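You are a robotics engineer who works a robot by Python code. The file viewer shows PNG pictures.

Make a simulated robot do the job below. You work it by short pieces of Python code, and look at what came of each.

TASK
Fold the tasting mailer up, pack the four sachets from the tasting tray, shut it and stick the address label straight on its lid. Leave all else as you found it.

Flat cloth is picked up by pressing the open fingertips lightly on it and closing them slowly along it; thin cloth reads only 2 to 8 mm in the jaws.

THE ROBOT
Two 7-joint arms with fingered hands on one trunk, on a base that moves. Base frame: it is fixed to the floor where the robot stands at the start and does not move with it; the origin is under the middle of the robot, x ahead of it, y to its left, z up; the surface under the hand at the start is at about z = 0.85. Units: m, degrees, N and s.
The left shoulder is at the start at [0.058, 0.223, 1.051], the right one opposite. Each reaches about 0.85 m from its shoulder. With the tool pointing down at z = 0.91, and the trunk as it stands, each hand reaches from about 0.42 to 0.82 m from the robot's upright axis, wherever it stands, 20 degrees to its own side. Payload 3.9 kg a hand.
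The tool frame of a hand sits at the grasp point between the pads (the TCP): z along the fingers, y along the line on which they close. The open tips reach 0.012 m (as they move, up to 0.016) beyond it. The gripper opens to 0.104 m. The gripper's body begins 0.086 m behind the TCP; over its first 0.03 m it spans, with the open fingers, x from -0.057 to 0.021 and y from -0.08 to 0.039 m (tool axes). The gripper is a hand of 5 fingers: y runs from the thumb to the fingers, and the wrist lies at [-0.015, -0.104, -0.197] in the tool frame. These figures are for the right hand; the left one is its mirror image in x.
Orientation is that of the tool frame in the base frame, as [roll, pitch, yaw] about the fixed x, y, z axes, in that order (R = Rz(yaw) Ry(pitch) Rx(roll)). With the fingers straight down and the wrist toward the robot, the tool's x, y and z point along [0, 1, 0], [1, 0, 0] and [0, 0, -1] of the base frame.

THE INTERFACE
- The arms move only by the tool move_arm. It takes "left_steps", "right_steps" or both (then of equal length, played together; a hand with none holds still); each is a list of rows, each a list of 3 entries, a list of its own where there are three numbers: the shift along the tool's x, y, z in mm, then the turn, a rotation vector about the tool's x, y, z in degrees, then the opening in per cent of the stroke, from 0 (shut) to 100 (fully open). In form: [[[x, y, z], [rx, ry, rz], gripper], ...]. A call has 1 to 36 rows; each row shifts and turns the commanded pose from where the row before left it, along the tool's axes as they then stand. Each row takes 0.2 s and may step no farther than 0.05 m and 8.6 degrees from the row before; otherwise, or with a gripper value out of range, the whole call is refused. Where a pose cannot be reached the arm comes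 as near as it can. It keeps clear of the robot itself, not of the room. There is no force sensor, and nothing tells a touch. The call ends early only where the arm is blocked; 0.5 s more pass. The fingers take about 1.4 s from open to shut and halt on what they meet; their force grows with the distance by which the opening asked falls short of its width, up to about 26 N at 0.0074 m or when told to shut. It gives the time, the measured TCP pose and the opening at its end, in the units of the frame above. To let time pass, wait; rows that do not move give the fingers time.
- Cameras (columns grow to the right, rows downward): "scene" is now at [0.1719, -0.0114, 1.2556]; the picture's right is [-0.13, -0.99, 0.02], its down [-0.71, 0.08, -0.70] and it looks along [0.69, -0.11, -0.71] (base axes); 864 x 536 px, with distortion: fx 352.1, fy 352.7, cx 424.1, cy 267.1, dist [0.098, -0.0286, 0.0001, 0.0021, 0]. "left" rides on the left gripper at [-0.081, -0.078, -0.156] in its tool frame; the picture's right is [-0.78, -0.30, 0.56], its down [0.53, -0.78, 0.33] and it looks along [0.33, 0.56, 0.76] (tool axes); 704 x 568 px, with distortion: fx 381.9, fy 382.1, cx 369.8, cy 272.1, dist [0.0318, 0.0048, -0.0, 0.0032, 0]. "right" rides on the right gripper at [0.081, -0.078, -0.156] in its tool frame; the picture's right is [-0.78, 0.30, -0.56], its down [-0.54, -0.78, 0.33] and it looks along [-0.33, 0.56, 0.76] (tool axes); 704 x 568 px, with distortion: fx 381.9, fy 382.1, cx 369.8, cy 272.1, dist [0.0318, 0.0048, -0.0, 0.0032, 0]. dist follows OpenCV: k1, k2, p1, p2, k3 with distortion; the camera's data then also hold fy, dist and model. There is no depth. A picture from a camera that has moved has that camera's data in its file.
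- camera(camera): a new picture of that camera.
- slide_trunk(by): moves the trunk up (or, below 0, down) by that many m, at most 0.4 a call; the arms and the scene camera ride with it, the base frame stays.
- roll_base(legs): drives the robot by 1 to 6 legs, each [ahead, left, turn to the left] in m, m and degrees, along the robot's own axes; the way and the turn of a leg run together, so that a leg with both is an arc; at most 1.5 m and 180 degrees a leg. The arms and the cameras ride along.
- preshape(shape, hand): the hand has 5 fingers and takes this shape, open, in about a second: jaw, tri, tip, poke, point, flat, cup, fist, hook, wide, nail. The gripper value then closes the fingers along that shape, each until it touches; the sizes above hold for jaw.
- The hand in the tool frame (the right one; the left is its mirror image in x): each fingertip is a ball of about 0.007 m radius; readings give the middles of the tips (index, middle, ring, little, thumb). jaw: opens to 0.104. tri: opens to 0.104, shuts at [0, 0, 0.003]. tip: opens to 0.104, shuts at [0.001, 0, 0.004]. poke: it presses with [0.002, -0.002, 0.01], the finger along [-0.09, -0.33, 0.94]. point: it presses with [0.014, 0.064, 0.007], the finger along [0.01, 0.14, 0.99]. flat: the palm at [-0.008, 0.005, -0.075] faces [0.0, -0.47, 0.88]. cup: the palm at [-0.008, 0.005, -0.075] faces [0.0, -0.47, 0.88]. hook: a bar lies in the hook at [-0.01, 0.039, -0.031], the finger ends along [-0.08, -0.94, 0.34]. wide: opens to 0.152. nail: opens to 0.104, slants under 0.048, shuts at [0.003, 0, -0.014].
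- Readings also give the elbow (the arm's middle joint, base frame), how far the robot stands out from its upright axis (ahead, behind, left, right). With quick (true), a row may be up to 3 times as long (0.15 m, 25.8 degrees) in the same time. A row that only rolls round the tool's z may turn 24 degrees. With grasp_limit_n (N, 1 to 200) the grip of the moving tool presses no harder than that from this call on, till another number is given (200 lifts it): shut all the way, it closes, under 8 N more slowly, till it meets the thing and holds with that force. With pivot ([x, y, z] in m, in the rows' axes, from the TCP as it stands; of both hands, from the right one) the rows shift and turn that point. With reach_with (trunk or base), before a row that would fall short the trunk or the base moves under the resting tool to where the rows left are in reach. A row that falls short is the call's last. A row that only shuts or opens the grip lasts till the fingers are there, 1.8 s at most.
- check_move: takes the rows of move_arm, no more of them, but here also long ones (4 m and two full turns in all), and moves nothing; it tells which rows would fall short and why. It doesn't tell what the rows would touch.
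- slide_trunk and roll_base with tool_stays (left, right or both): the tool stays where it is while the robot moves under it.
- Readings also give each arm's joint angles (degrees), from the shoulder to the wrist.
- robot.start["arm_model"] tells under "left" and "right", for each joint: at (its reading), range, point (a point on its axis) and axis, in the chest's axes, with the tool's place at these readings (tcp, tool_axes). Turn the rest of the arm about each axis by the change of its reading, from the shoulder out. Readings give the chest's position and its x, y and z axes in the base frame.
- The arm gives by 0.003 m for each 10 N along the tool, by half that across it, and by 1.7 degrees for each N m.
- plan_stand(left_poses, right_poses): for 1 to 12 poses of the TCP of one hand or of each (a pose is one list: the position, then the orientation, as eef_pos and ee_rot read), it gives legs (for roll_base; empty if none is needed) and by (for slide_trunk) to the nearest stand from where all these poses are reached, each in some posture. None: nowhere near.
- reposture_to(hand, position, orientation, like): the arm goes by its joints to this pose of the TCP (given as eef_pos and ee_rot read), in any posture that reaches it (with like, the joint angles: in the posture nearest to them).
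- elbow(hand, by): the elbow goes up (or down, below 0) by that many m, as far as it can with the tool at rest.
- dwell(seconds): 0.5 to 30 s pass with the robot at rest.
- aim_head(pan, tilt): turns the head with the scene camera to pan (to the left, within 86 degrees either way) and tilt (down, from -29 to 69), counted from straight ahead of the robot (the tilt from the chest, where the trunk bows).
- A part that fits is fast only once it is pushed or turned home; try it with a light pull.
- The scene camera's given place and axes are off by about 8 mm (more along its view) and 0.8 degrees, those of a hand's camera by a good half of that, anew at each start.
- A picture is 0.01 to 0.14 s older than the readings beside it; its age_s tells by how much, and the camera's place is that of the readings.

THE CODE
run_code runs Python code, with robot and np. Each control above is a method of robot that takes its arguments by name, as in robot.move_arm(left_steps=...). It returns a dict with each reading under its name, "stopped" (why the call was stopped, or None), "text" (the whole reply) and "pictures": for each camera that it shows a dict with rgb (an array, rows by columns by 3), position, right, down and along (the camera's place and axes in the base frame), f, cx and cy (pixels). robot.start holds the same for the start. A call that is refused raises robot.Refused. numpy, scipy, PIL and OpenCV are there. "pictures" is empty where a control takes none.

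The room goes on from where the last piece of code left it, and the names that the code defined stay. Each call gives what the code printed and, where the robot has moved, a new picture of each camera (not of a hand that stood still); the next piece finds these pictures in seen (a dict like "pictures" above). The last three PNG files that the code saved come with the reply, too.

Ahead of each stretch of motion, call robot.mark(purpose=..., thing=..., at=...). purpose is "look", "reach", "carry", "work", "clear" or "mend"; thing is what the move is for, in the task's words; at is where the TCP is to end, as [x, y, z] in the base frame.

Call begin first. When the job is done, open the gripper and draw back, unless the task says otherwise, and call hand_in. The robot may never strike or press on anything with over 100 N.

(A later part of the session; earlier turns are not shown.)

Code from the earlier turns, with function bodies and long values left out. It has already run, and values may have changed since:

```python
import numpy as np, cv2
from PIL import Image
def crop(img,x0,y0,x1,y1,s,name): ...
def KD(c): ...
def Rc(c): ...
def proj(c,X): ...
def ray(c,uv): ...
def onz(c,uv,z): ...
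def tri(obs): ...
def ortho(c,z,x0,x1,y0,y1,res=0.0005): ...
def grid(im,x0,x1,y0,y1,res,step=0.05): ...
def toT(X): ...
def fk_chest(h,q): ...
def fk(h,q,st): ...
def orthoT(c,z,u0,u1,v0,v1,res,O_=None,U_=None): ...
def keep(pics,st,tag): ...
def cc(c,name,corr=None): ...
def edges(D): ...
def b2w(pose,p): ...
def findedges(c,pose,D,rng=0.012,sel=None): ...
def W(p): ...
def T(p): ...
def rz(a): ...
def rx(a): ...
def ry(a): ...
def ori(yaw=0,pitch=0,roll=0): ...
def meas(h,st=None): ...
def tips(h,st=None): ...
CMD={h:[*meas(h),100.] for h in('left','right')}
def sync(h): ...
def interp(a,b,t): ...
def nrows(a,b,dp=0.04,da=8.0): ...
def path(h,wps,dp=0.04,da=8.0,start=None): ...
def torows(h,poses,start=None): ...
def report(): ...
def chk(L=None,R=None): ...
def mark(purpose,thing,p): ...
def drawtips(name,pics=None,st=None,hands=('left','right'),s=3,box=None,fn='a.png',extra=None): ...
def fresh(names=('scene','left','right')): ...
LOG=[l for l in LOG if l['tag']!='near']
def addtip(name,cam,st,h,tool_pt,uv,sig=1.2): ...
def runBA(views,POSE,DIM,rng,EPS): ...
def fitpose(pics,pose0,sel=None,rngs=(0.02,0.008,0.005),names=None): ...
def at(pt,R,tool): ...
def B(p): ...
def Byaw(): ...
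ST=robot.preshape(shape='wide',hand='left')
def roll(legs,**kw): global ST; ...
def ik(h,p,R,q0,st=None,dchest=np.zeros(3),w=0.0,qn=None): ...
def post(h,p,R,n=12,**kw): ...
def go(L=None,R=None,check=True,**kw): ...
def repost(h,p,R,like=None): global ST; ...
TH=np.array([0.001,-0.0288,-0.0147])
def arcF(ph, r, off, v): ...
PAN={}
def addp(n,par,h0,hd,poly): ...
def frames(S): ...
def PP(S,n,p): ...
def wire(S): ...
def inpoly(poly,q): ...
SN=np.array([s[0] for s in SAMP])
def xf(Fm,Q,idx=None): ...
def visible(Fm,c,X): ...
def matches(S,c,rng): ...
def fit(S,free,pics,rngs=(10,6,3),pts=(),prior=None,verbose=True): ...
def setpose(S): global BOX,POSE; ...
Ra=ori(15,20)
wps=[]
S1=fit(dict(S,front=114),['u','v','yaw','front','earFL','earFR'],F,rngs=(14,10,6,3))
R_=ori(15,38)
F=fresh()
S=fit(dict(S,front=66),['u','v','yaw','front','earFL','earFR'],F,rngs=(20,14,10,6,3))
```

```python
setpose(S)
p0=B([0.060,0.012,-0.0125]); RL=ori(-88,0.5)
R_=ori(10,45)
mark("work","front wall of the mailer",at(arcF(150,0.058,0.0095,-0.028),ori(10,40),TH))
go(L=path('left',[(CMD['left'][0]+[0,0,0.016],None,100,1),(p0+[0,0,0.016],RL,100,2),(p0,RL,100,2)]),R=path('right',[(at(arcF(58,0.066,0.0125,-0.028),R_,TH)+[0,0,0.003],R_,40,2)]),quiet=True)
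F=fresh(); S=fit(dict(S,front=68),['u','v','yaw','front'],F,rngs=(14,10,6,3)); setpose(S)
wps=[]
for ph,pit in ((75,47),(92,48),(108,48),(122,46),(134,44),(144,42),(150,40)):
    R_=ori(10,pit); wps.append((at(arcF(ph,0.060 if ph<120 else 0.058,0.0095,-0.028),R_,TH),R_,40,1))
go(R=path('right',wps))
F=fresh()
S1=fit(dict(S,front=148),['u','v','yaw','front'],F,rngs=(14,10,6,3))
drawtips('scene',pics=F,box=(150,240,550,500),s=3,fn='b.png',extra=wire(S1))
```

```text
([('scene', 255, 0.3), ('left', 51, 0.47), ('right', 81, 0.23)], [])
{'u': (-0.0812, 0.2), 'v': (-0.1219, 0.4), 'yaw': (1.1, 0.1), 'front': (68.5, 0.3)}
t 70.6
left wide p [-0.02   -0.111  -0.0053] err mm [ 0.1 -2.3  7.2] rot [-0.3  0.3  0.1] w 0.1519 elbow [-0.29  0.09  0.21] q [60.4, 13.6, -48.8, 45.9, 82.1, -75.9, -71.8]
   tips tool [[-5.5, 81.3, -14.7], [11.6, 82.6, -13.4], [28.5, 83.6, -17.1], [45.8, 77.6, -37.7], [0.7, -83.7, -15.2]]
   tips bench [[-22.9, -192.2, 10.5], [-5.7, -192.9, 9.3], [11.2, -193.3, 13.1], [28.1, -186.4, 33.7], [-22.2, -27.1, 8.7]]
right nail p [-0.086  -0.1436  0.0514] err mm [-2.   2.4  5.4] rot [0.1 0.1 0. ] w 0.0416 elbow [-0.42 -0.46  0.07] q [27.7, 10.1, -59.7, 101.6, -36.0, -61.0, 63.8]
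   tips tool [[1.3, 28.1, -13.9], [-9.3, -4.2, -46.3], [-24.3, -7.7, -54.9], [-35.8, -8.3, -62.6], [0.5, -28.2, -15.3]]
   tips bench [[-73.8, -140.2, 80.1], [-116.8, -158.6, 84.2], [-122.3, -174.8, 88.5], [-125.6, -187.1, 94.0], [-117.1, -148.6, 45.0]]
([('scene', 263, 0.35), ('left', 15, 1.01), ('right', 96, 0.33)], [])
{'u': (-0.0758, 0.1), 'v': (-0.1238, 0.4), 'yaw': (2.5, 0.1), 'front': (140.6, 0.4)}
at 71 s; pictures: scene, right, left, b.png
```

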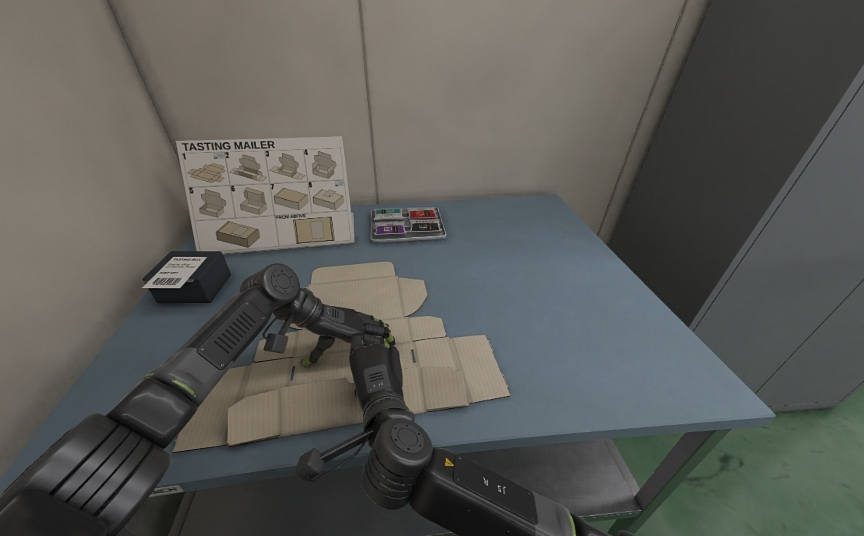

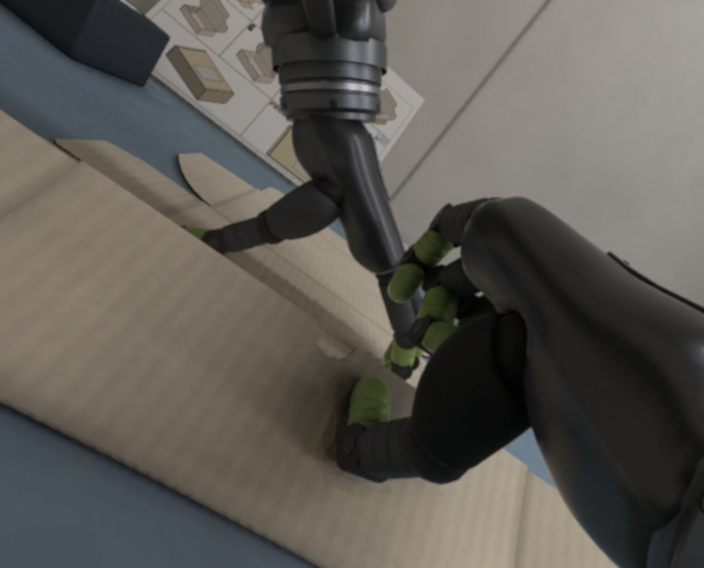

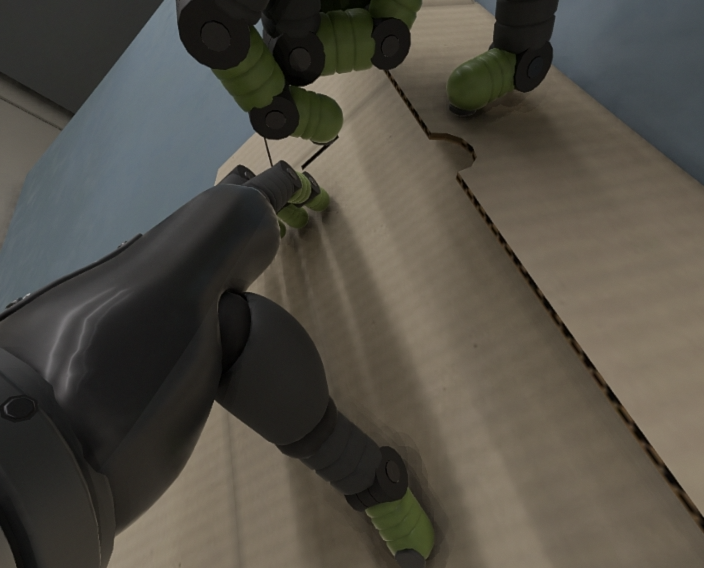

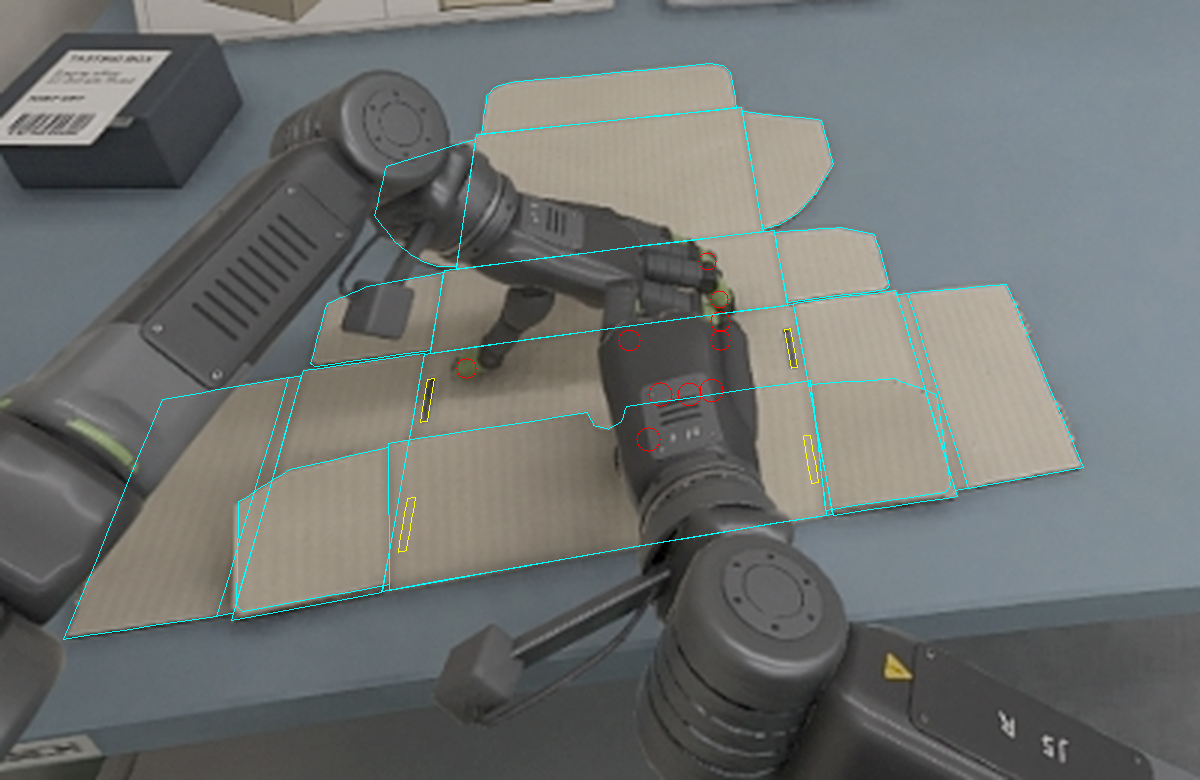

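```python
keep(F,ST,'overbendF'); setpose(S1)
R_=ori(10,37)
go(R=path('right',[(at(arcF(155,0.060,0.0095,-0.028),R_,TH),R_,40,2)]),quiet=True)
F=fresh(); S1=fit(dict(S1,front=148),['u','v','yaw','front'],F,rngs=(10,6,3))
wps=[]
for ph,pit in ((135,44),(112,48),(90,48),(70,46)):
    R_=ori(10,pit); wps.append((at(arcF(ph,0.062,0.013,-0.028),R_,TH),R_,40,1))
go(R=path('right',wps))
F=fresh(); S=fit(dict(S1,front=85),['u','v','yaw','front'],F,rngs=(14,10,6,3)); setpose(S)
drawtips('scene',pics=F,box=(150,240,550,500),s=3,fn='b.png',extra=wire(S))
```

```text
([('scene', 256, 0.37), ('left', 11, 0.36), ('right', 87, 0.26)], [])
{'u': (-0.0669, 0.1), 'v': (-0.1245, 0.3), 'yaw': (4.1, 0.1), 'front': (141.9, 0.8)}
t 72.7
left wide p [-0.0194 -0.1097 -0.0049] err mm [ 0.6 -1.   7.6] rot [-0.6  0.1  0.5] w 0.1518 elbow [-0.3   0.09  0.21] q [60.2, 13.8, -48.6, 46.2, 82.4, -76.1, -72.1]
   tips tool [[-5.5, 81.3, -14.7], [10.3, 83.0, -12.8], [28.5, 83.6, -17.1], [45.8, 77.6, -37.7], [-1.2, -84.0, -15.0]]
   tips bench [[-22.8, -190.8, 11.3], [-7.0, -192.1, 9.5], [11.2, -192.1, 13.9], [28.3, -185.3, 34.4], [-22.9, -25.5, 8.5]]
right nail p [-0.1564 -0.1496  0.0657] err mm [ 1.2  2.8 -0.1] rot [-0.1 -0.2 -0.1] w 0.0426 elbow [-0.47 -0.48  0.05] q [19.0, 13.5, -64.5, 113.2, -50.2, -64.8, 66.7]
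   tips tool [[1.3, 28.1, -13.9], [-9.3, -4.2, -46.3], [-24.3, -7.7, -54.9], [-35.8, -8.3, -62.6], [1.0, -28.9, -15.4]]
   tips bench [[-147.3, -146.6, 95.6], [-190.5, -164.9, 94.8], [-196.4, -181.2, 98.3], [-200.3, -193.5, 103.3], [-187.2, -154.0, 55.6]]
([('scene', 264, 0.29), ('left', 33, 0.71), ('right', 90, 1.06)], [])
{'u': (-0.0679, 0.2), 'v': (-0.1242, 0.4), 'yaw': (4.2, 0.1), 'front': (99.2, 0.4)}
at 73 s; pictures: scene, right, b.png
```

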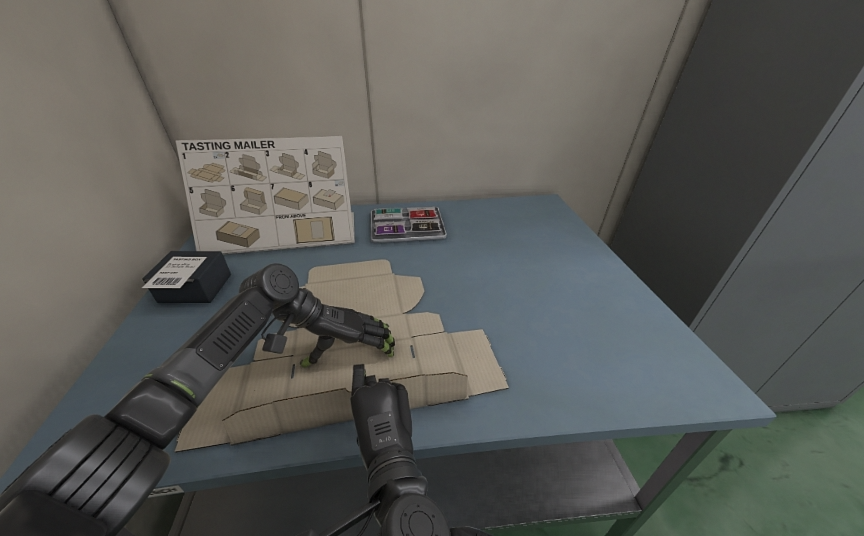

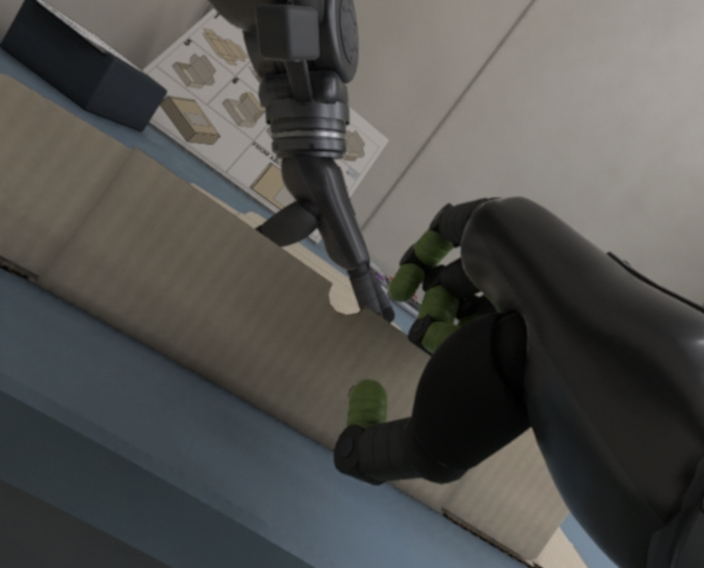

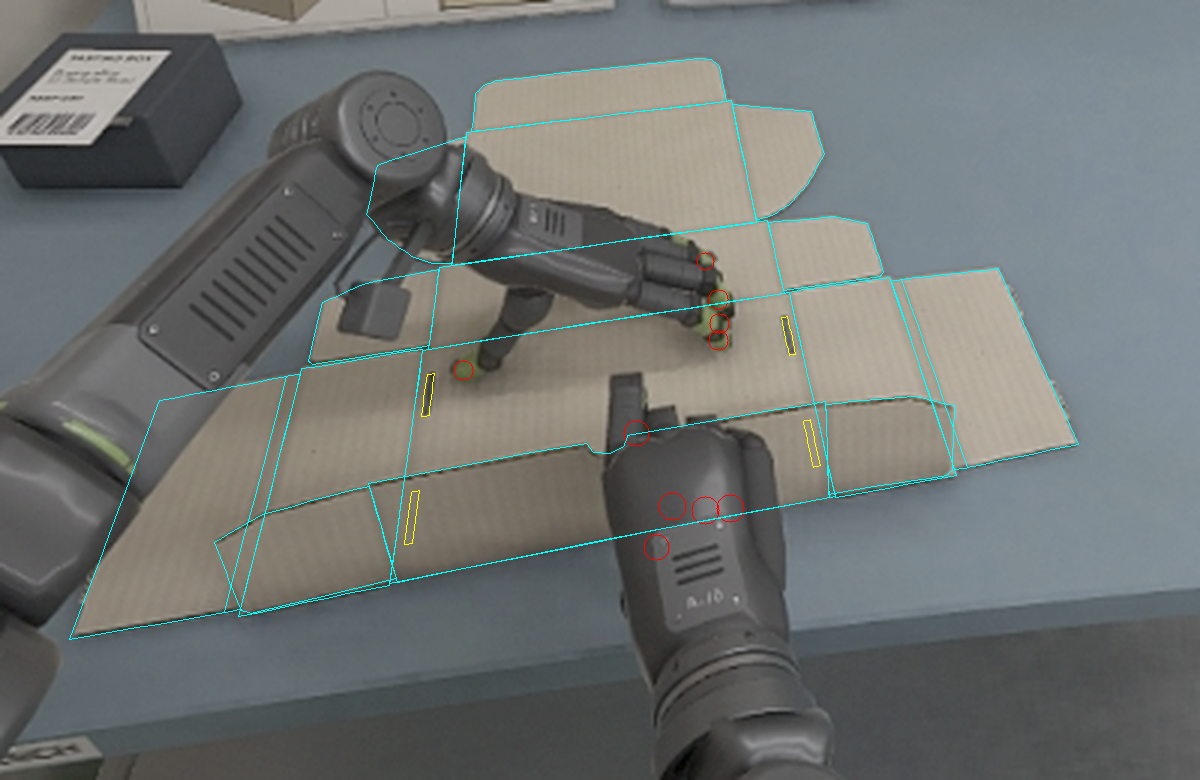

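```python
IR=np.array([0.0003,0.0585,0.0018])
def arcFi(ph,r,v): return arcF(ph,r,-0.0085,v)
R1=ori(8,28); R2=ori(6,14)
wps=[(at(arcFi(103,0.094,-0.03),R1,IR),R1,100,5),(at(arcFi(104,0.061,-0.03),R2,IR),R2,100,2)]
for ph in (90,75,62): wps.append((at(arcFi(ph,0.062,-0.03),R2,IR),R2,100,1))
mark("work","front wall of the mailer",wps[-1][0])
go(R=path('right',wps),quiet=True)
F=fresh(); S1=fit(dict(S,front=64),['u','v','yaw','front'],F,rngs=(14,10,6,3))
go(R=path('right',[(at(arcFi(82,0.062,-0.03),R2,IR),R2,100,1),(at(arcFi(104,0.062,-0.03),R2,IR),R2,100,1)]))
F=fresh(); S=fit(dict(S1,front=92),['u','v','yaw','front'],F,rngs=(14,10,6,3)); setpose(S)
drawtips('scene',pics=F,box=(150,240,550,500),s=3,fn='b.png',extra=wire(S))
```

```text
([('scene', 246, 1.21), ('left', 70, 0.39), ('right', 70, 0.98)], [])
{'u': (-0.0621, 0.1), 'v': (-0.1233, 0.4), 'yaw': (3.9, 0.1), 'front': (60.8, 0.2)}
t 79.1
left wide p [-0.0195 -0.1097 -0.0049] err mm [ 0.5 -1.   7.6] rot [-0.7  0.2  0.5] w 0.1515 elbow [-0.3   0.09  0.21] q [60.2, 13.9, -48.6, 46.3, 82.4, -76.1, -72.0]
   tips tool [[-5.5, 81.3, -14.7], [11.5, 83.2, -12.7], [28.5, 83.6, -17.1], [45.8, 77.6, -37.7], [1.2, -83.9, -14.6]]
   tips bench [[-22.9, -190.8, 11.5], [-5.9, -192.3, 9.6], [11.1, -192.1, 14.0], [28.2, -185.3, 34.6], [-20.6, -25.5, 7.9]]
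right nail p [-0.1789 -0.1634  0.0479] err mm [0.3 1.2 0.7] rot [-0.2 -0.2 -0.3] w 0.0892 elbow [-0.44 -0.43  0.06] q [24.3, 5.3, -54.3, 116.3, -16.5, -91.5, 46.5]
   tips tool [[0.4, 57.4, 2.7], [-9.3, -4.2, -46.3], [-24.3, -7.7, -54.9], [-35.8, -8.3, -62.6], [-0.2, -58.7, 0.7]]
   tips bench [[-122.9, -156.8, 59.4], [-193.2, -174.0, 91.8], [-197.1, -189.5, 99.4], [-198.3, -201.2, 106.7], [-235.2, -169.8, 32.8]]
([('scene', 219, 0.32), ('left', 44, 1.04), ('right', 72, 0.26)], [])
{'u': (-0.0668, 0.2), 'v': (-0.1244, 0.4), 'yaw': (4.1, 0.1), 'front': (89.4, 0.6)}
at 80 s; pictures: scene, right, b.png
```

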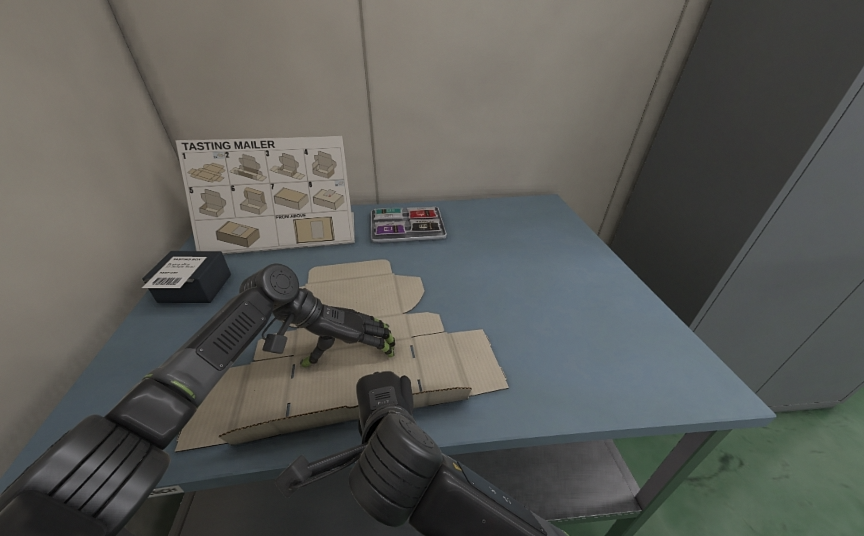

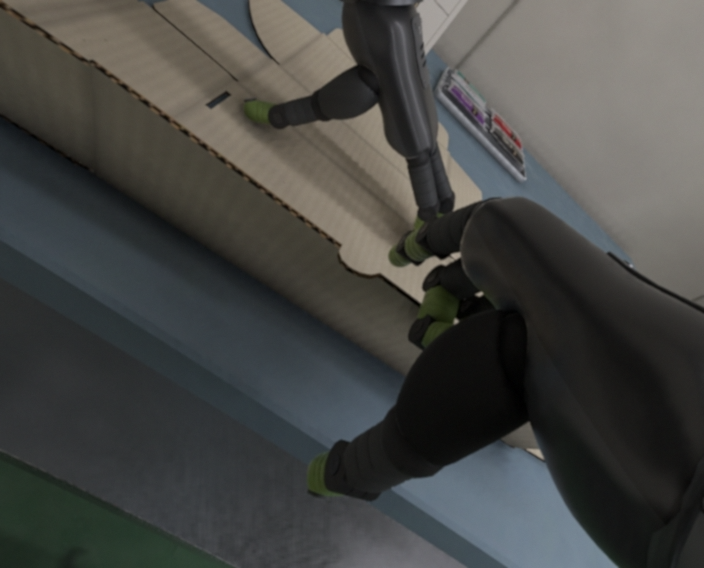

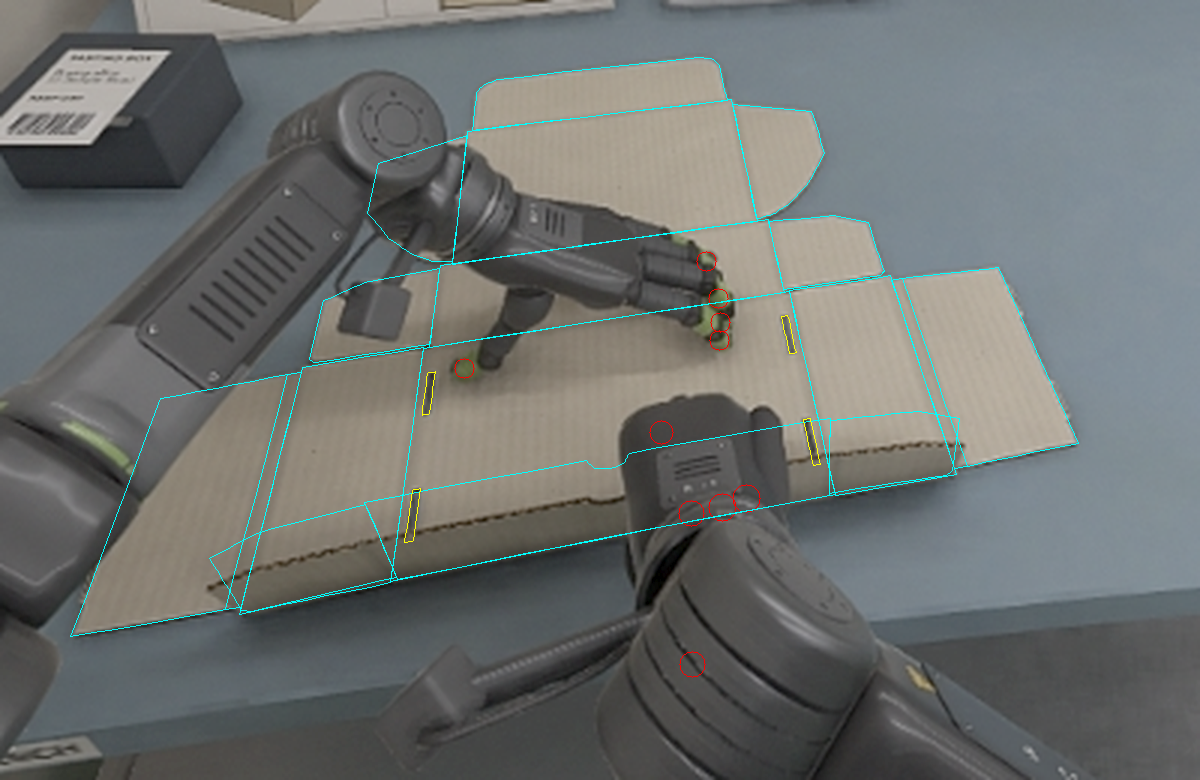

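```python
def scan(S,key,vals,pics,rng=2.5):
    out=[]
    for v in vals:
        s=dict(S); s[key]=v; n=0
        kids=[m for m in PAN if m==key or PAN[m]['par']==key or (PAN[m]['par'] and PAN[PAN[m]['par']]['par']==key)]
        for nm,c in pics.items():
            n+=sum(SN[i] in kids for i,_,_ in matches(s,cc(c,nm),rng if nm=='scene' else 2*rng))
        out.append(n)
    print(key,dict(zip(vals,out))); return vals[int(np.argmax(out))]
F=fresh(); S['front']=scan(S,'front',list(range(60,100,3)),F)
S=fit(S,['u','v','yaw','front'],F,rngs=(6,3)); setpose(S)
drawtips('scene',pics=F,box=(150,240,550,500),s=3,fn='b.png',extra=wire(S))
drawtips('right',pics=F,s=2,fn='c.png',extra=wire(S))
```

```text
front {60: 40, 63: 50, 66: 50, 69: 48, 72: 87, 75: 84, 78: 60, 81: 49, 84: 49, 87: 45, 90: 49, 93: 50, 96: 43, 99: 41}
([('scene', 250, 0.29), ('left', 34, 0.57), ('right', 88, 0.26)], [])
{'u': (-0.067, 0.2), 'v': (-0.1243, 0.3), 'yaw': (4.1, 0.1), 'front': (74.7, 0.2)}
at 83 s; pictures: b.png, c.png
```

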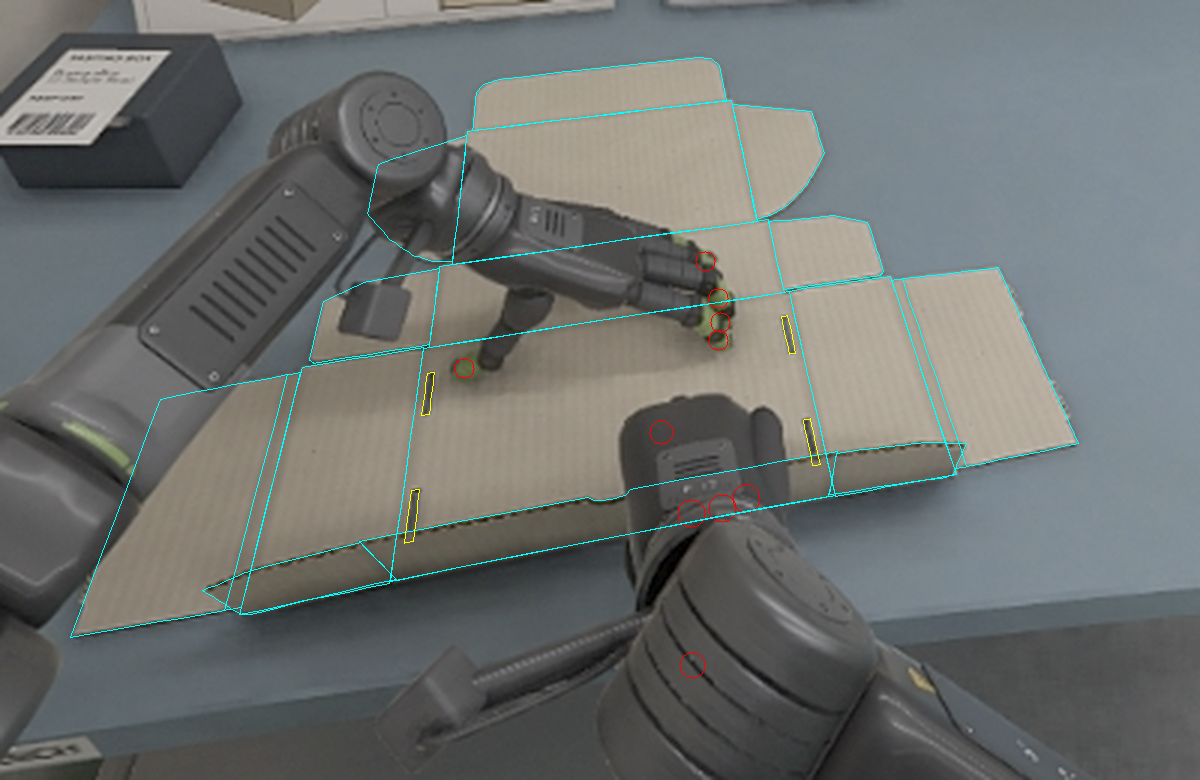

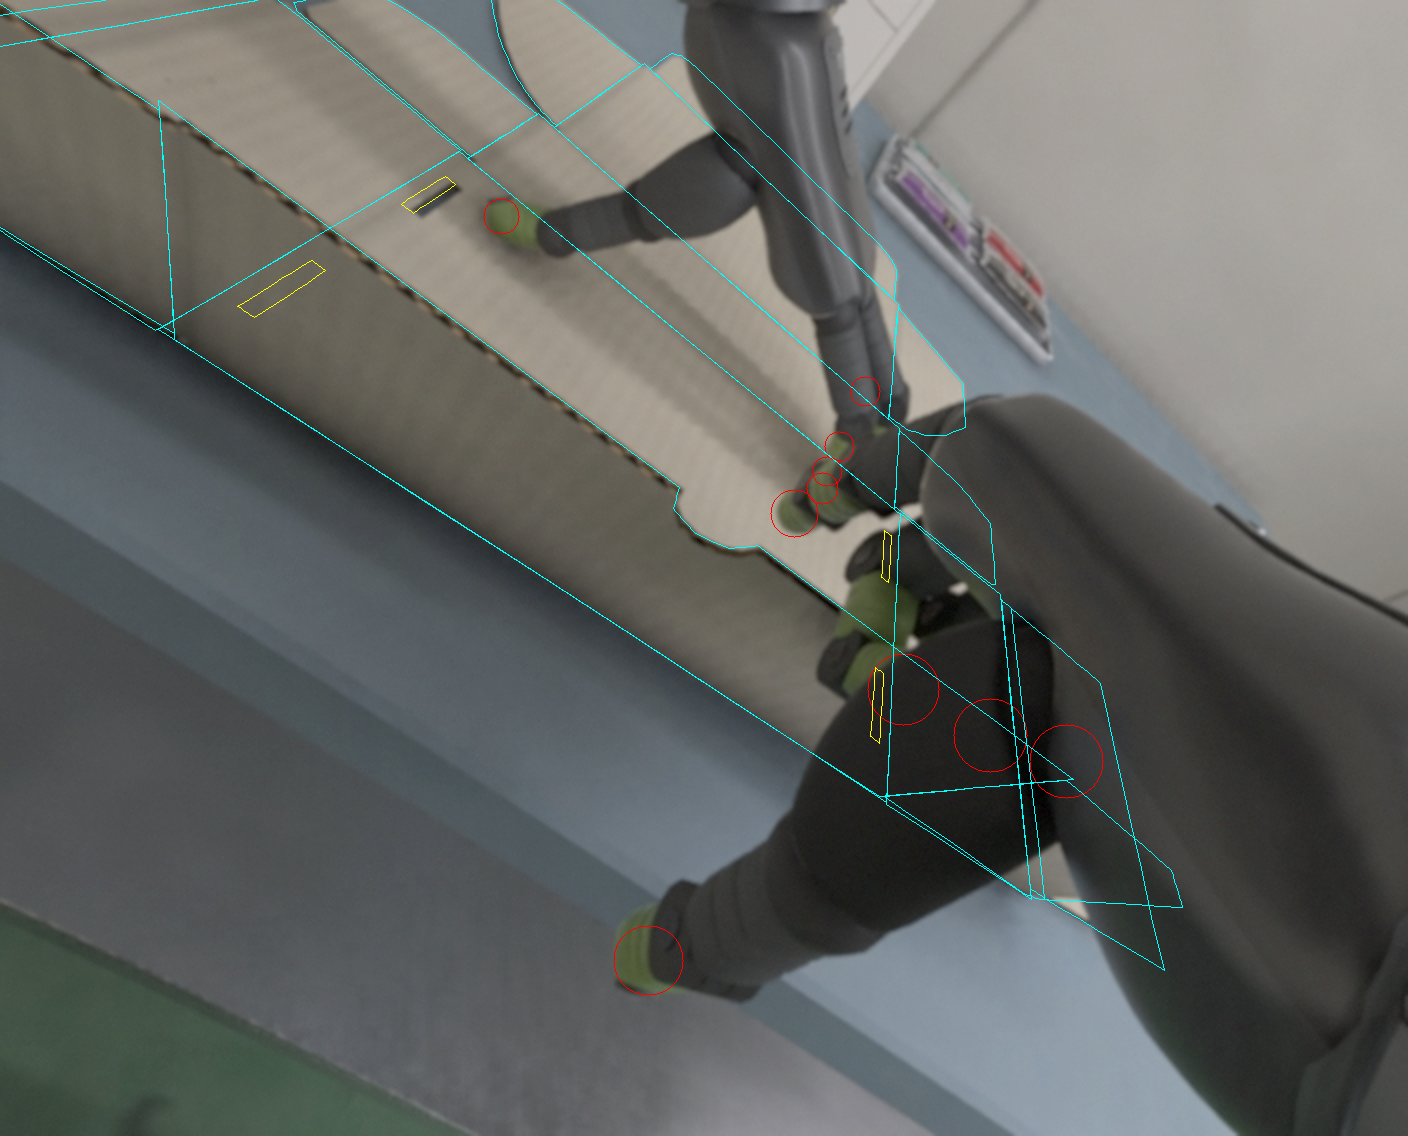

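```python
keep(F,ST,'pulledF')
def sideview(cam,name,st,h,x0,fn,res=0.00025):
    p,R=meas(h,st); ys=np.arange(-0.16,0.13,res); zs=np.arange(-0.24,0.03,res)
    Yy,Zz=np.meshgrid(ys,zs); X=p+np.c_[np.full(Yy.size,x0),Yy.ravel(),Zz.ravel()]@R.T
    uv=proj(cc(cam,name),W(X)).reshape(Yy.shape+(2,)).astype(np.float32)
    im=cv2.remap(cam['rgb'],uv[...,0],uv[...,1],cv2.INTER_CUBIC); im=np.clip(255*(im/255.)**0.6,0,255).astype(np.uint8)
    for y in np.arange(-0.16,0.13,0.02):
        for z in np.arange(-0.24,0.03,0.02): cv2.drawMarker(im,(int((y+0.16)/res),int((z+0.24)/res)),(255,255,0),0,6,1)
        cv2.putText(im,'%d'%round(y*1000),(int((y+0.16)/res)-10,14),0,0.45,(255,255,0),1)
    for z in np.arange(-0.22,0.03,0.02): cv2.putText(im,'%d'%round(z*1000),(2,int((z+0.24)/res)+4),0,0.45,(255,255,0),1)
    d=R.T@(T(cam['position'])-p); print('camera in tool',np.round(d,3))
    Image.fromarray(im).save(fn)
lo={l['name']:l for l in LOG if l['tag']=='overbendF'}
sideview(lo['left']['cam'],'left',lo['left']['st'],'right',0.006,'a.png')
sideview(F['right'],'right',ST,'left',-0.008,'b.png')
```

```text
camera in tool [ 0.112  0.064 -0.074]
camera in tool [-0.277 -0.019 -0.186]
at 83 s; pictures: a.png, b.png
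```

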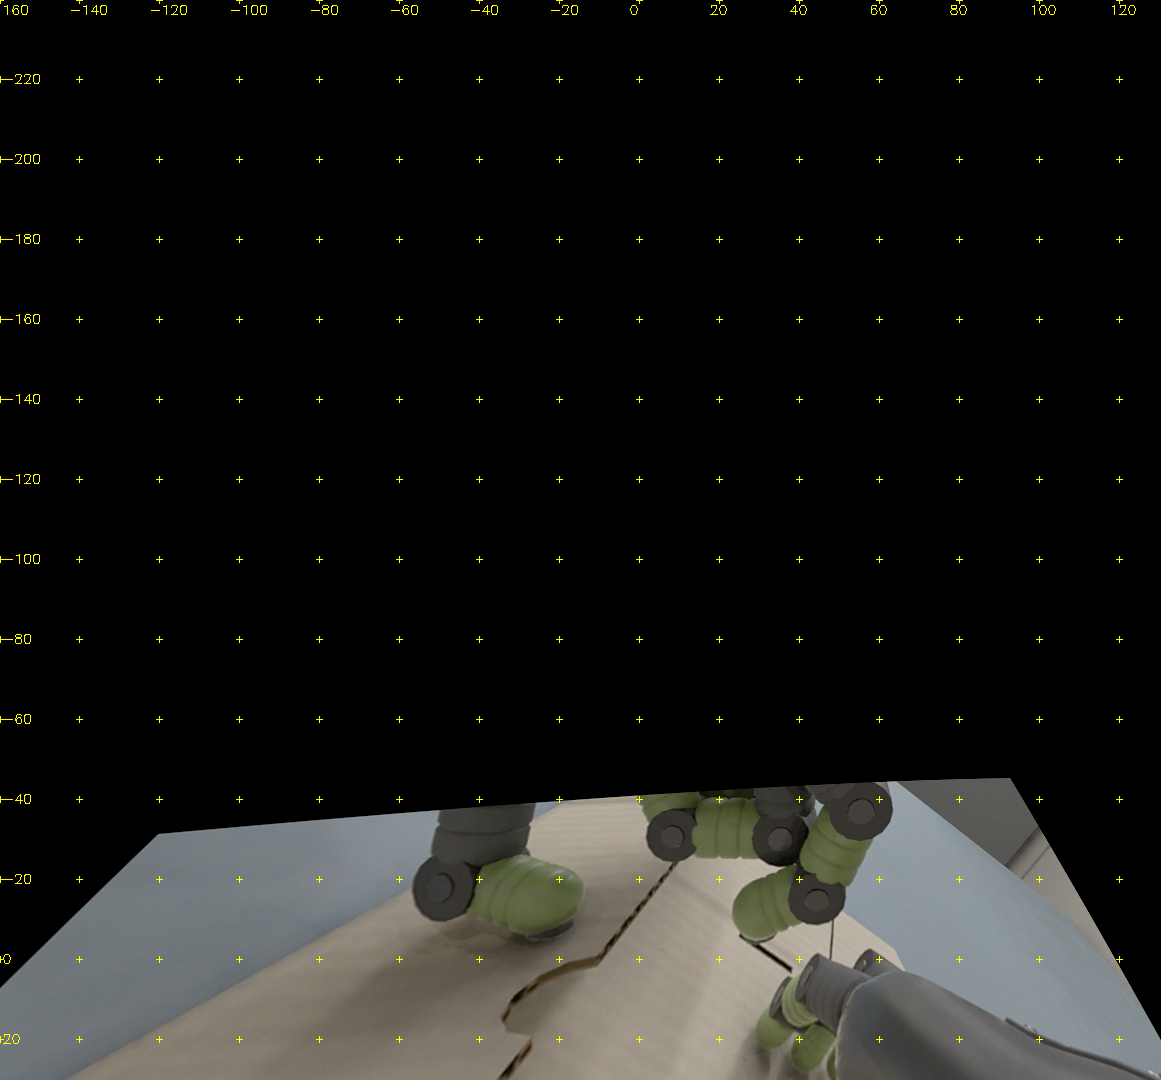

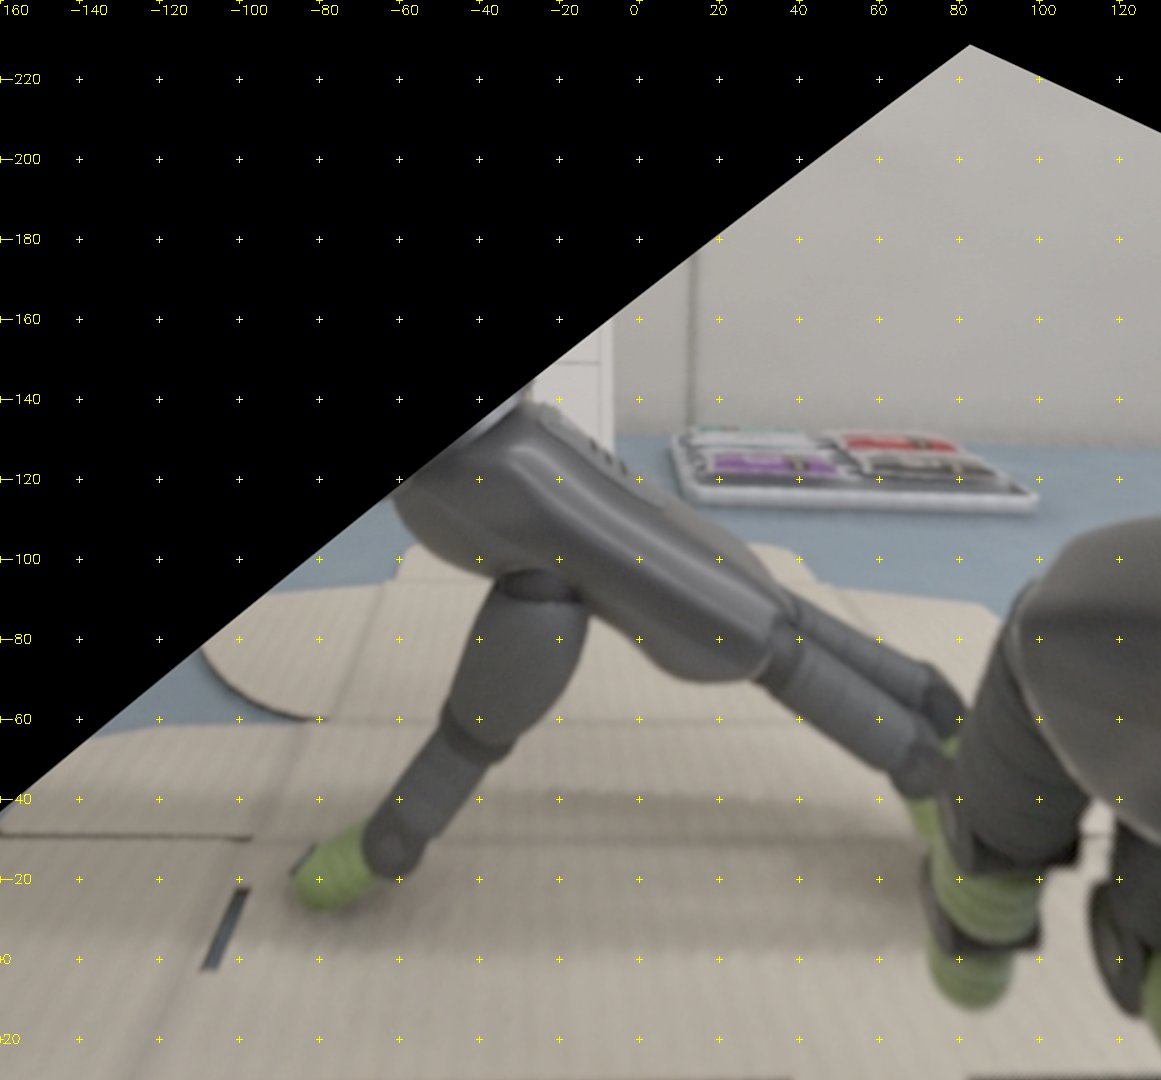

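```python
MCP=np.array([[0.008,0.028,-0.076],[-0.010,0.030,-0.080],[-0.028,0.028,-0.079],[-0.045,0.022,-0.083]])
FL=np.array([[.047,.024,.016],[.050,.026,.016],[.047,.024,.016],[.038,.020,.015]])
def seg(a,b,r,name,step=0.006):
    n=max(2,int(np.linalg.norm(np.array(b)-a)/step)+1); return [(np.array(a)*(1-t)+np.array(b)*t,r,name) for t in np.linspace(0,1,n)]
def handmodel(h,tp):
    tp=np.array(tp,float).copy()
    if h=='left': tp[:,0]*=-1
    S_=[]
    for i,nm in enumerate(('index','middle','ring','little')):
        m=MCP[i]; d=tp[i]-m; l=FL[i]; D=np.hypot(d[1],d[2]); ks=np.radians(np.linspace(0,115,116))
        ex=l[0]+l[1]*np.cos(ks)+l[2]*np.cos(1.7*ks); ey=l[1]*np.sin(ks)+l[2]*np.sin(1.7*ks); j=np.argmin(abs(np.hypot(ex,ey)-D)); k=ks[j]
        a0=np.arctan2(d[2],d[1])-np.arctan2(ey[j],ex[j])
        pip=m+[d[0]*.55,l[0]*np.cos(a0),l[0]*np.sin(a0)]; dip=pip+[d[0]*.28,l[1]*np.cos(a0+k),l[1]*np.sin(a0+k)]
        S_+=seg(m,pip,.0085,nm+'1')+seg(pip,dip,.0075,nm+'2')+seg(dip,tp[i],.007,nm+'3')
    c=np.array([-0.003,-0.025,-0.09]); d=tp[4]-c; l=[.036,.035,.021]; D=np.hypot(d[1],d[2]); ks=np.radians(np.linspace(0,80,81))
    ex=l[0]+l[1]*np.cos(.6*ks)+l[2]*np.cos(1.9*ks); ey=l[1]*np.sin(.6*ks)+l[2]*np.sin(1.9*ks); j=np.argmin(abs(np.hypot(ex,ey)-D)); k=ks[j]
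    a0=np.arctan2(d[2],d[1])+np.arctan2(ey[j],ex[j])
    mp=c+[d[0]*.4,l[0]*np.cos(a0),l[0]*np.sin(a0)]; ip=mp+[d[0]*.38,l[1]*np.cos(a0-.6*k),l[1]*np.sin(a0-.6*k)]
    S_+=seg(c,mp,.015,'thumb1')+seg(mp,ip,.0095,'thumb2')+seg(ip,tp[4],.0078,'thumb3')
    for x in (0.006,-0.009,-0.025,-0.042): S_+=seg([x,0.018,-0.084],[x*0.6-0.007,-0.04,-0.116],.016,'palm',0.012)
    S_+=seg([-.015,-.046,-.124],[-.015,-.078,-.164],.03,'flange',0.015)
    S_+=[(np.array([-.015,-.104,-.197]),.058,'wrist'),(np.array([.085,-.085,-.166]),.028,'camera')]+seg([.085,-.085,-.166],[0,-.08,-.165],.012,'bracket',0.015)
    Pm=np.array([s[0] for s in S_])
    if h=='left': Pm[:,0]*=-1
    return Pm,np.array([s[1] for s in S_]),np.array([s[2] for s in S_])
JO=np.array([[.006,.059,.003],[-.011,.059,.004],[-.028,.06,0],[-.043,.057,-.019],[0,-.06,.002]]); JC=np.array([[.006,.007,.004],[-.011,.007,.004],[-.027,.008,0],[-.042,.01,-.012],[0,-.008,.003]])
WO=np.array([[.0055,.083,-.0135],[-.011,.083,-.0125],[-.0285,.0836,-.017],[-.046,.078,-.038],[0,-.0835,-.0155]])
CUR=np.array([[-.0092,-.003,-.046],[-.0244,-.0075,-.055],[-.036,-.0083,-.0626]])
def shapetips(h,shape,g):
    g=g/100
    if shape=='jaw': t=JC+(JO-JC)*g
    elif shape=='wide': t=JC+(JO-JC)*g*1.46 if g<0.685 else JO+(WO-JO)*(g-0.685)/0.315
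    elif shape in('nail','tip'):
        z=0.002 if (g>0.6 or shape=='tip') else (-0.014 if g<0.46 else -0.014+0.016*(g-0.46)/0.14)
        t=np.r_[[[0.001,0.007+0.052*g,z]],CUR,[[0.001,-0.008-0.052*g,z]]]
    t=t.copy()
    if h=='left': t[:,0]*=-1
    return t
def pdist(poly,q):
    d2=np.full(len(q),1e9)
    for a,b in zip(poly,np.roll(poly,-1,0)):
        t=np.clip(((q-a)@(b-a))/((b-a)@(b-a)),0,1); d2=np.minimum(d2,((q-a-t[:,None]*(b-a))**2).sum(1))
    return np.where(inpoly(poly,q),abs(q[:,2]),np.sqrt(d2))
def spheres(h,pose,shape=None):
    tp=ST[h+'_fingertips'] if shape is None else (shapetips(h,shape,pose[2]) if isinstance(shape,str) else shape)
    Pm,r,n=handmodel(h,tp); return pose[0]+Pm@pose[1].T,r,n
def clear(h,pose,S,shape=None,lim=0.006,other=None):
    X,r,n=spheres(h,pose,shape); Fm=frames(S); out={}
    def note(k,d):
        for nm in set(n[d<lim]): out[nm+'|'+k]=round(float(d[n==nm].min())*1000)
    for pn,p in PAN.items():
        R,t=Fm[pn]; note(pn,pdist(p['poly'],(X-t)@R+[0,0,0.0014])-r-0.0014)
    note('bench',np.hypot(np.clip(X[:,2],0,None),np.clip(-0.203-X[:,0],0,None))-r)
    if other is not None:
        X2,r2,n2=other; D=np.linalg.norm(X[:,None]-X2[None],axis=2)-r[:,None]-r2[None]; i,j=np.unravel_index(D.argmin(),D.shape)
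        if D[i,j]<0.015: out[n[i]+'|other '+n2[j]]=round(float(D[i,j])*1000)
    return dict(sorted(out.items(),key=lambda kv:kv[1])[:7])
print(clear('right',[*meas('right'),100],S)); print(clear('left',[*meas('left'),100],S))
HS=np.c_[[0,0,1.],[1,0,0],[0,1,0]]
def shake(rho,yaw=90,down=0):  # right hand: fingers point along yaw (90=left), rho=0 palm to robot, 90 palm up
    return rz(yaw-90)@rx(-down)@ry(rho)@HS
print(np.round(shake(90),2))
JM=np.array([-0.011,0.059,0.003])
for rho,yaw,tip in ((70,70,[0.115,-0.25,0.03]),(50,70,[0.115,-0.25,0.04]),(30,75,[0.06,-0.25,0.11]),(0,80,[-0.015,-0.25,0.13]),(-10,85,[-0.085,-0.25,0.11])):
    R_=shake(rho,yaw,8); print(rho,yaw); post('right',at(tip,R_,JM),R_,n=6)
```

```text
{'middle2|front': -1, 'ring1|front': 0, 'ring2|front': 1, 'middle1|front': 1}
{'thumb3|base': -3, 'middle3|base': 0, 'thumb3|bench': 0, 'index3|base': 2, 'middle3|bench': 3, 'ring3|base': 4, 'index3|bench': 4}
[[ 1.  0.  0.]
 [ 0.  0.  1.]
 [ 0. -1.  0.]]
70 70
   [ 55.  -2.  -1.  45.  38. -69.  97.] margin 21 elbow [-0.3  -0.41  0.18] wrist [-0.   -0.4   0.21]
   [  62.   14.  -47.   45. -102.   53.  -72.] margin 37 elbow [-0.29 -0.48  0.22] wrist [-0.   -0.4   0.21]
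   [ 74.  19. -84.  45. -69.  40. -73.] margin 42 elbow [-0.28 -0.51  0.27] wrist [-0.   -0.4   0.21]
   [  82.   19. -104.   45.  135.  -33.  100.] margin 29 elbow [-0.27 -0.5   0.3 ] wrist [-0.   -0.4   0.21]
   [ 63.  15. -49.  45.  79. -53. 108.] margin 38 elbow [-0.29 -0.49  0.22] wrist [-0.   -0.4   0.21]
50 70
   [ 44.   3. -12.  63.  42. -58.  92.] margin 26 elbow [-0.34 -0.43  0.13] wrist [-0.05 -0.38  0.19]
   [  54.   20.  -50.   63. -115.   40.  -71.] margin 43 elbow [-0.32 -0.52  0.18] wrist [-0.05 -0.38  0.19]
   [ 69.  26. -82.  63. -96.  25. -63.] margin 49 elbow [-0.3  -0.55  0.25] wrist [-0.05 -0.38  0.19]
   [  81.   26. -105.   63.  103.  -13.  115.] margin 42 elbow [-0.28 -0.54  0.3 ] wrist [-0.05 -0.38  0.19]
   [ 51.  17. -40.  63.  60. -45. 105.] margin 40 elbow [-0.33 -0.5   0.17] wrist [-0.05 -0.38  0.19]
30 75
   [ 31.   3.  -7.  90.  40. -61.  78.] margin 26 elbow [-0.4  -0.43  0.09] wrist [-0.13 -0.39  0.22]
   [  45.   31.  -46.   90. -128.   37.  -71.] margin 36 elbow [-0.37 -0.57  0.16] wrist [-0.13 -0.39  0.22]
   [ 52.  35. -57.  90.  52. -31. 117.] margin 54 elbow [-0.36 -0.59  0.19] wrist [-0.13 -0.39  0.22]
   [ 66.  39. -80.  90.  46. -21. 138.] margin 34 elbow [-0.34 -0.61  0.25] wrist [-0.13 -0.39  0.22]
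   [ 37.  20. -28.  90.  48. -48.  96.] margin 43 elbow [-0.38 -0.52  0.12] wrist [-0.13 -0.39  0.22]
   [  60.   38.  -70.   90. -130.   25.  -52.] margin 34 elbow [-0.34 -0.6   0.23] wrist [-0.13 -0.39  0.22]
0 80
   [ 15.  18. -16. 103.  62. -35.  48.] margin 41 elbow [-0.48 -0.51  0.06] wrist [-0.21 -0.42  0.15]
   [  23.   33.  -34.  103. -122.   19. -112.] margin 41 elbow [-0.46 -0.59  0.11] wrist [-0.21 -0.42  0.15]
   [ 30.  39. -45. 103.  44. -12.  89.] margin 41 elbow [-0.44 -0.61  0.14] wrist [-0.21 -0.42  0.15]
   [  70.   48. -101.  103.  -60.  -23. -141.] margin 31 elbow [-0.36 -0.65  0.27] wrist [-0.21 -0.42  0.15]
-10 85
   [  5.  25. -18. 107.  91. -28.  15.] margin 37 elbow [-0.54 -0.55  0.06] wrist [-0.26 -0.44  0.11]
   [   5.   26.  -19.  107.  -88.   26. -166.] margin 6 elbow [-0.54 -0.56  0.06] wrist [-0.26 -0.44  0.11]
   [ 30.  50. -61. 107.  63.   9.  64.] margin 37 elbow [-0.46 -0.66  0.17] wrist [-0.26 -0.44  0.11]
   [  2.  10.  -4. 107.  81. -44.  13.] margin 33 elbow [-0.56 -0.47  0.04] wrist [-0.26 -0.44  0.11]
   [  33.   51.  -65.  107. -110.  -11. -121.] margin 37 elbow [-0.45 -0.66  0.18] wrist [-0.26 -0.44  0.11]
at 83 s; pictures: none, as the robot has not moved
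```

```python
def plan_ok(h,poses,S,shape=None,lim=0.004,other=None):
    for i,p in enumerate(poses):
        c=clear(h,p,S,shape,lim,None if other is None else other(i))
        if c: print(h,i,np.round(p[0],3),c)
Rw=shake(55,70,8); HT=np.array([-0.011,0.035,-0.018])
pw=at([0.10,-0.36,0.09],Rw,HT)
R=path('right',[(CMD['right'][0]+[0.004,0,0.035],None,100,1),([-0.15,-0.27,0.13],ori(25,20),100,3),(pw,Rw,100)],da=8.4)
print(len(R)); plan_ok('right',R,S)
chk(R=R)
```

```text
19
every row is in reach
right fingertips at the last pose, as now bent (base frame): [[0.543, -0.374, 0.925], [0.482, -0.377, 0.977], [0.466, -0.375, 0.972], [0.453, -0.374, 0.967], [0.5, -0.32, 1.02]]
at 85 s; pictures: scene
```

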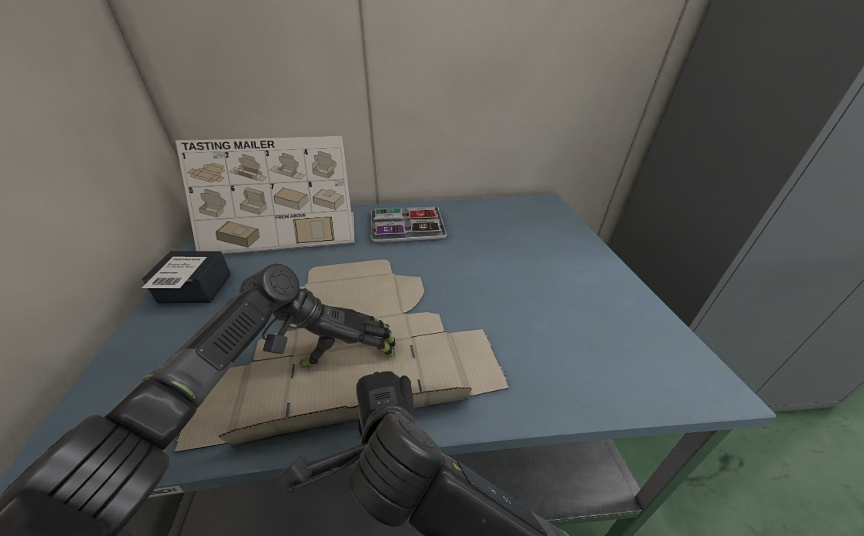

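```python
RL=ori(4,10)
L=path('left',[(None,None,100,3),(CMD['left'][0]+[0,0,0.03],None,100,1),(B([0.0,0.03,0.11]),ori(-60,3),70,4),(B([-0.088,0.035,0.11]),RL,35,8)])
plan_ok('left',L[4:],S,'wide',other=lambda i:spheres('right',R[min(i+4,len(R)-1)]))
mark("reach","back wall and lid of the mailer",pw)
go(L,R,quiet=True)
ST=robot.preshape(shape='hook',hand='right'); CMD['right'][2]=100; report()
F=fresh(); S['front']=scan(S,'front',list(range(66,104,3)),F)
S=fit(S,['u','v','yaw','front'],F,rngs=(6,3)); setpose(S)
drawtips('scene',pics=F,box=(150,200,650,500),s=3,fn='b.png',extra=wire(S))
```

```text
left wide p [-0.1581 -0.0942  0.1084] err mm [-0.8  1.4 -1.6] rot [ 0.  -0.   0.1] w 0.0524 elbow [-0.38  0.17  0.14] q [41.4, 27.0, -51.9, 127.9, 9.6, -104.3, 60.4]
   tips tool [[-5.4, 32.6, 4.2], [11.5, 32.7, 3.9], [27.4, 35.5, -0.4], [41.7, 36.4, -12.0], [0.5, -34.8, 2.4]]
   tips bench [[-124.9, -97.4, 109.9], [-126.1, -80.5, 110.2], [-125.1, -64.5, 115.0], [-127.2, -50.3, 126.5], [-191.9, -96.0, 100.0]]
right hook p [ 0.0996 -0.3332  0.1213] err mm [ 2.2  1.7 -0.8] rot [ 0.1 -0.2 -0.2] w 0.0402 elbow [-0.33 -0.49  0.16] q [48.5, 12.9, -9.5, 60.8, 52.5, -66.9, 89.9]
   tips tool [[8.2, 36.0, -13.9], [-9.4, 39.5, -8.8], [-28.4, 34.4, -13.9], [-47.8, 26.4, -29.1], [49.0, 49.7, -42.8]]
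   tips bench [[119.6, -358.7, 98.8], [109.0, -351.5, 85.2], [89.6, -350.9, 79.2], [65.0, -358.7, 76.7], [149.2, -398.0, 115.0]]
front {66: 65, 69: 64, 72: 95, 75: 102, 78: 87, 81: 73, 84: 81, 87: 67, 90: 60, 93: 59, 96: 55, 99: 58, 102: 59}
([('scene', 265, 0.29), ('left', 175, 0.33), ('right', 128, 0.32)], [])
{'u': (-0.0668, 0.1), 'v': (-0.1242, 0.3), 'yaw': (4.1, 0.1), 'front': (74.3, 0.2)}
at 92 s; pictures: scene, right, left, b.png
```

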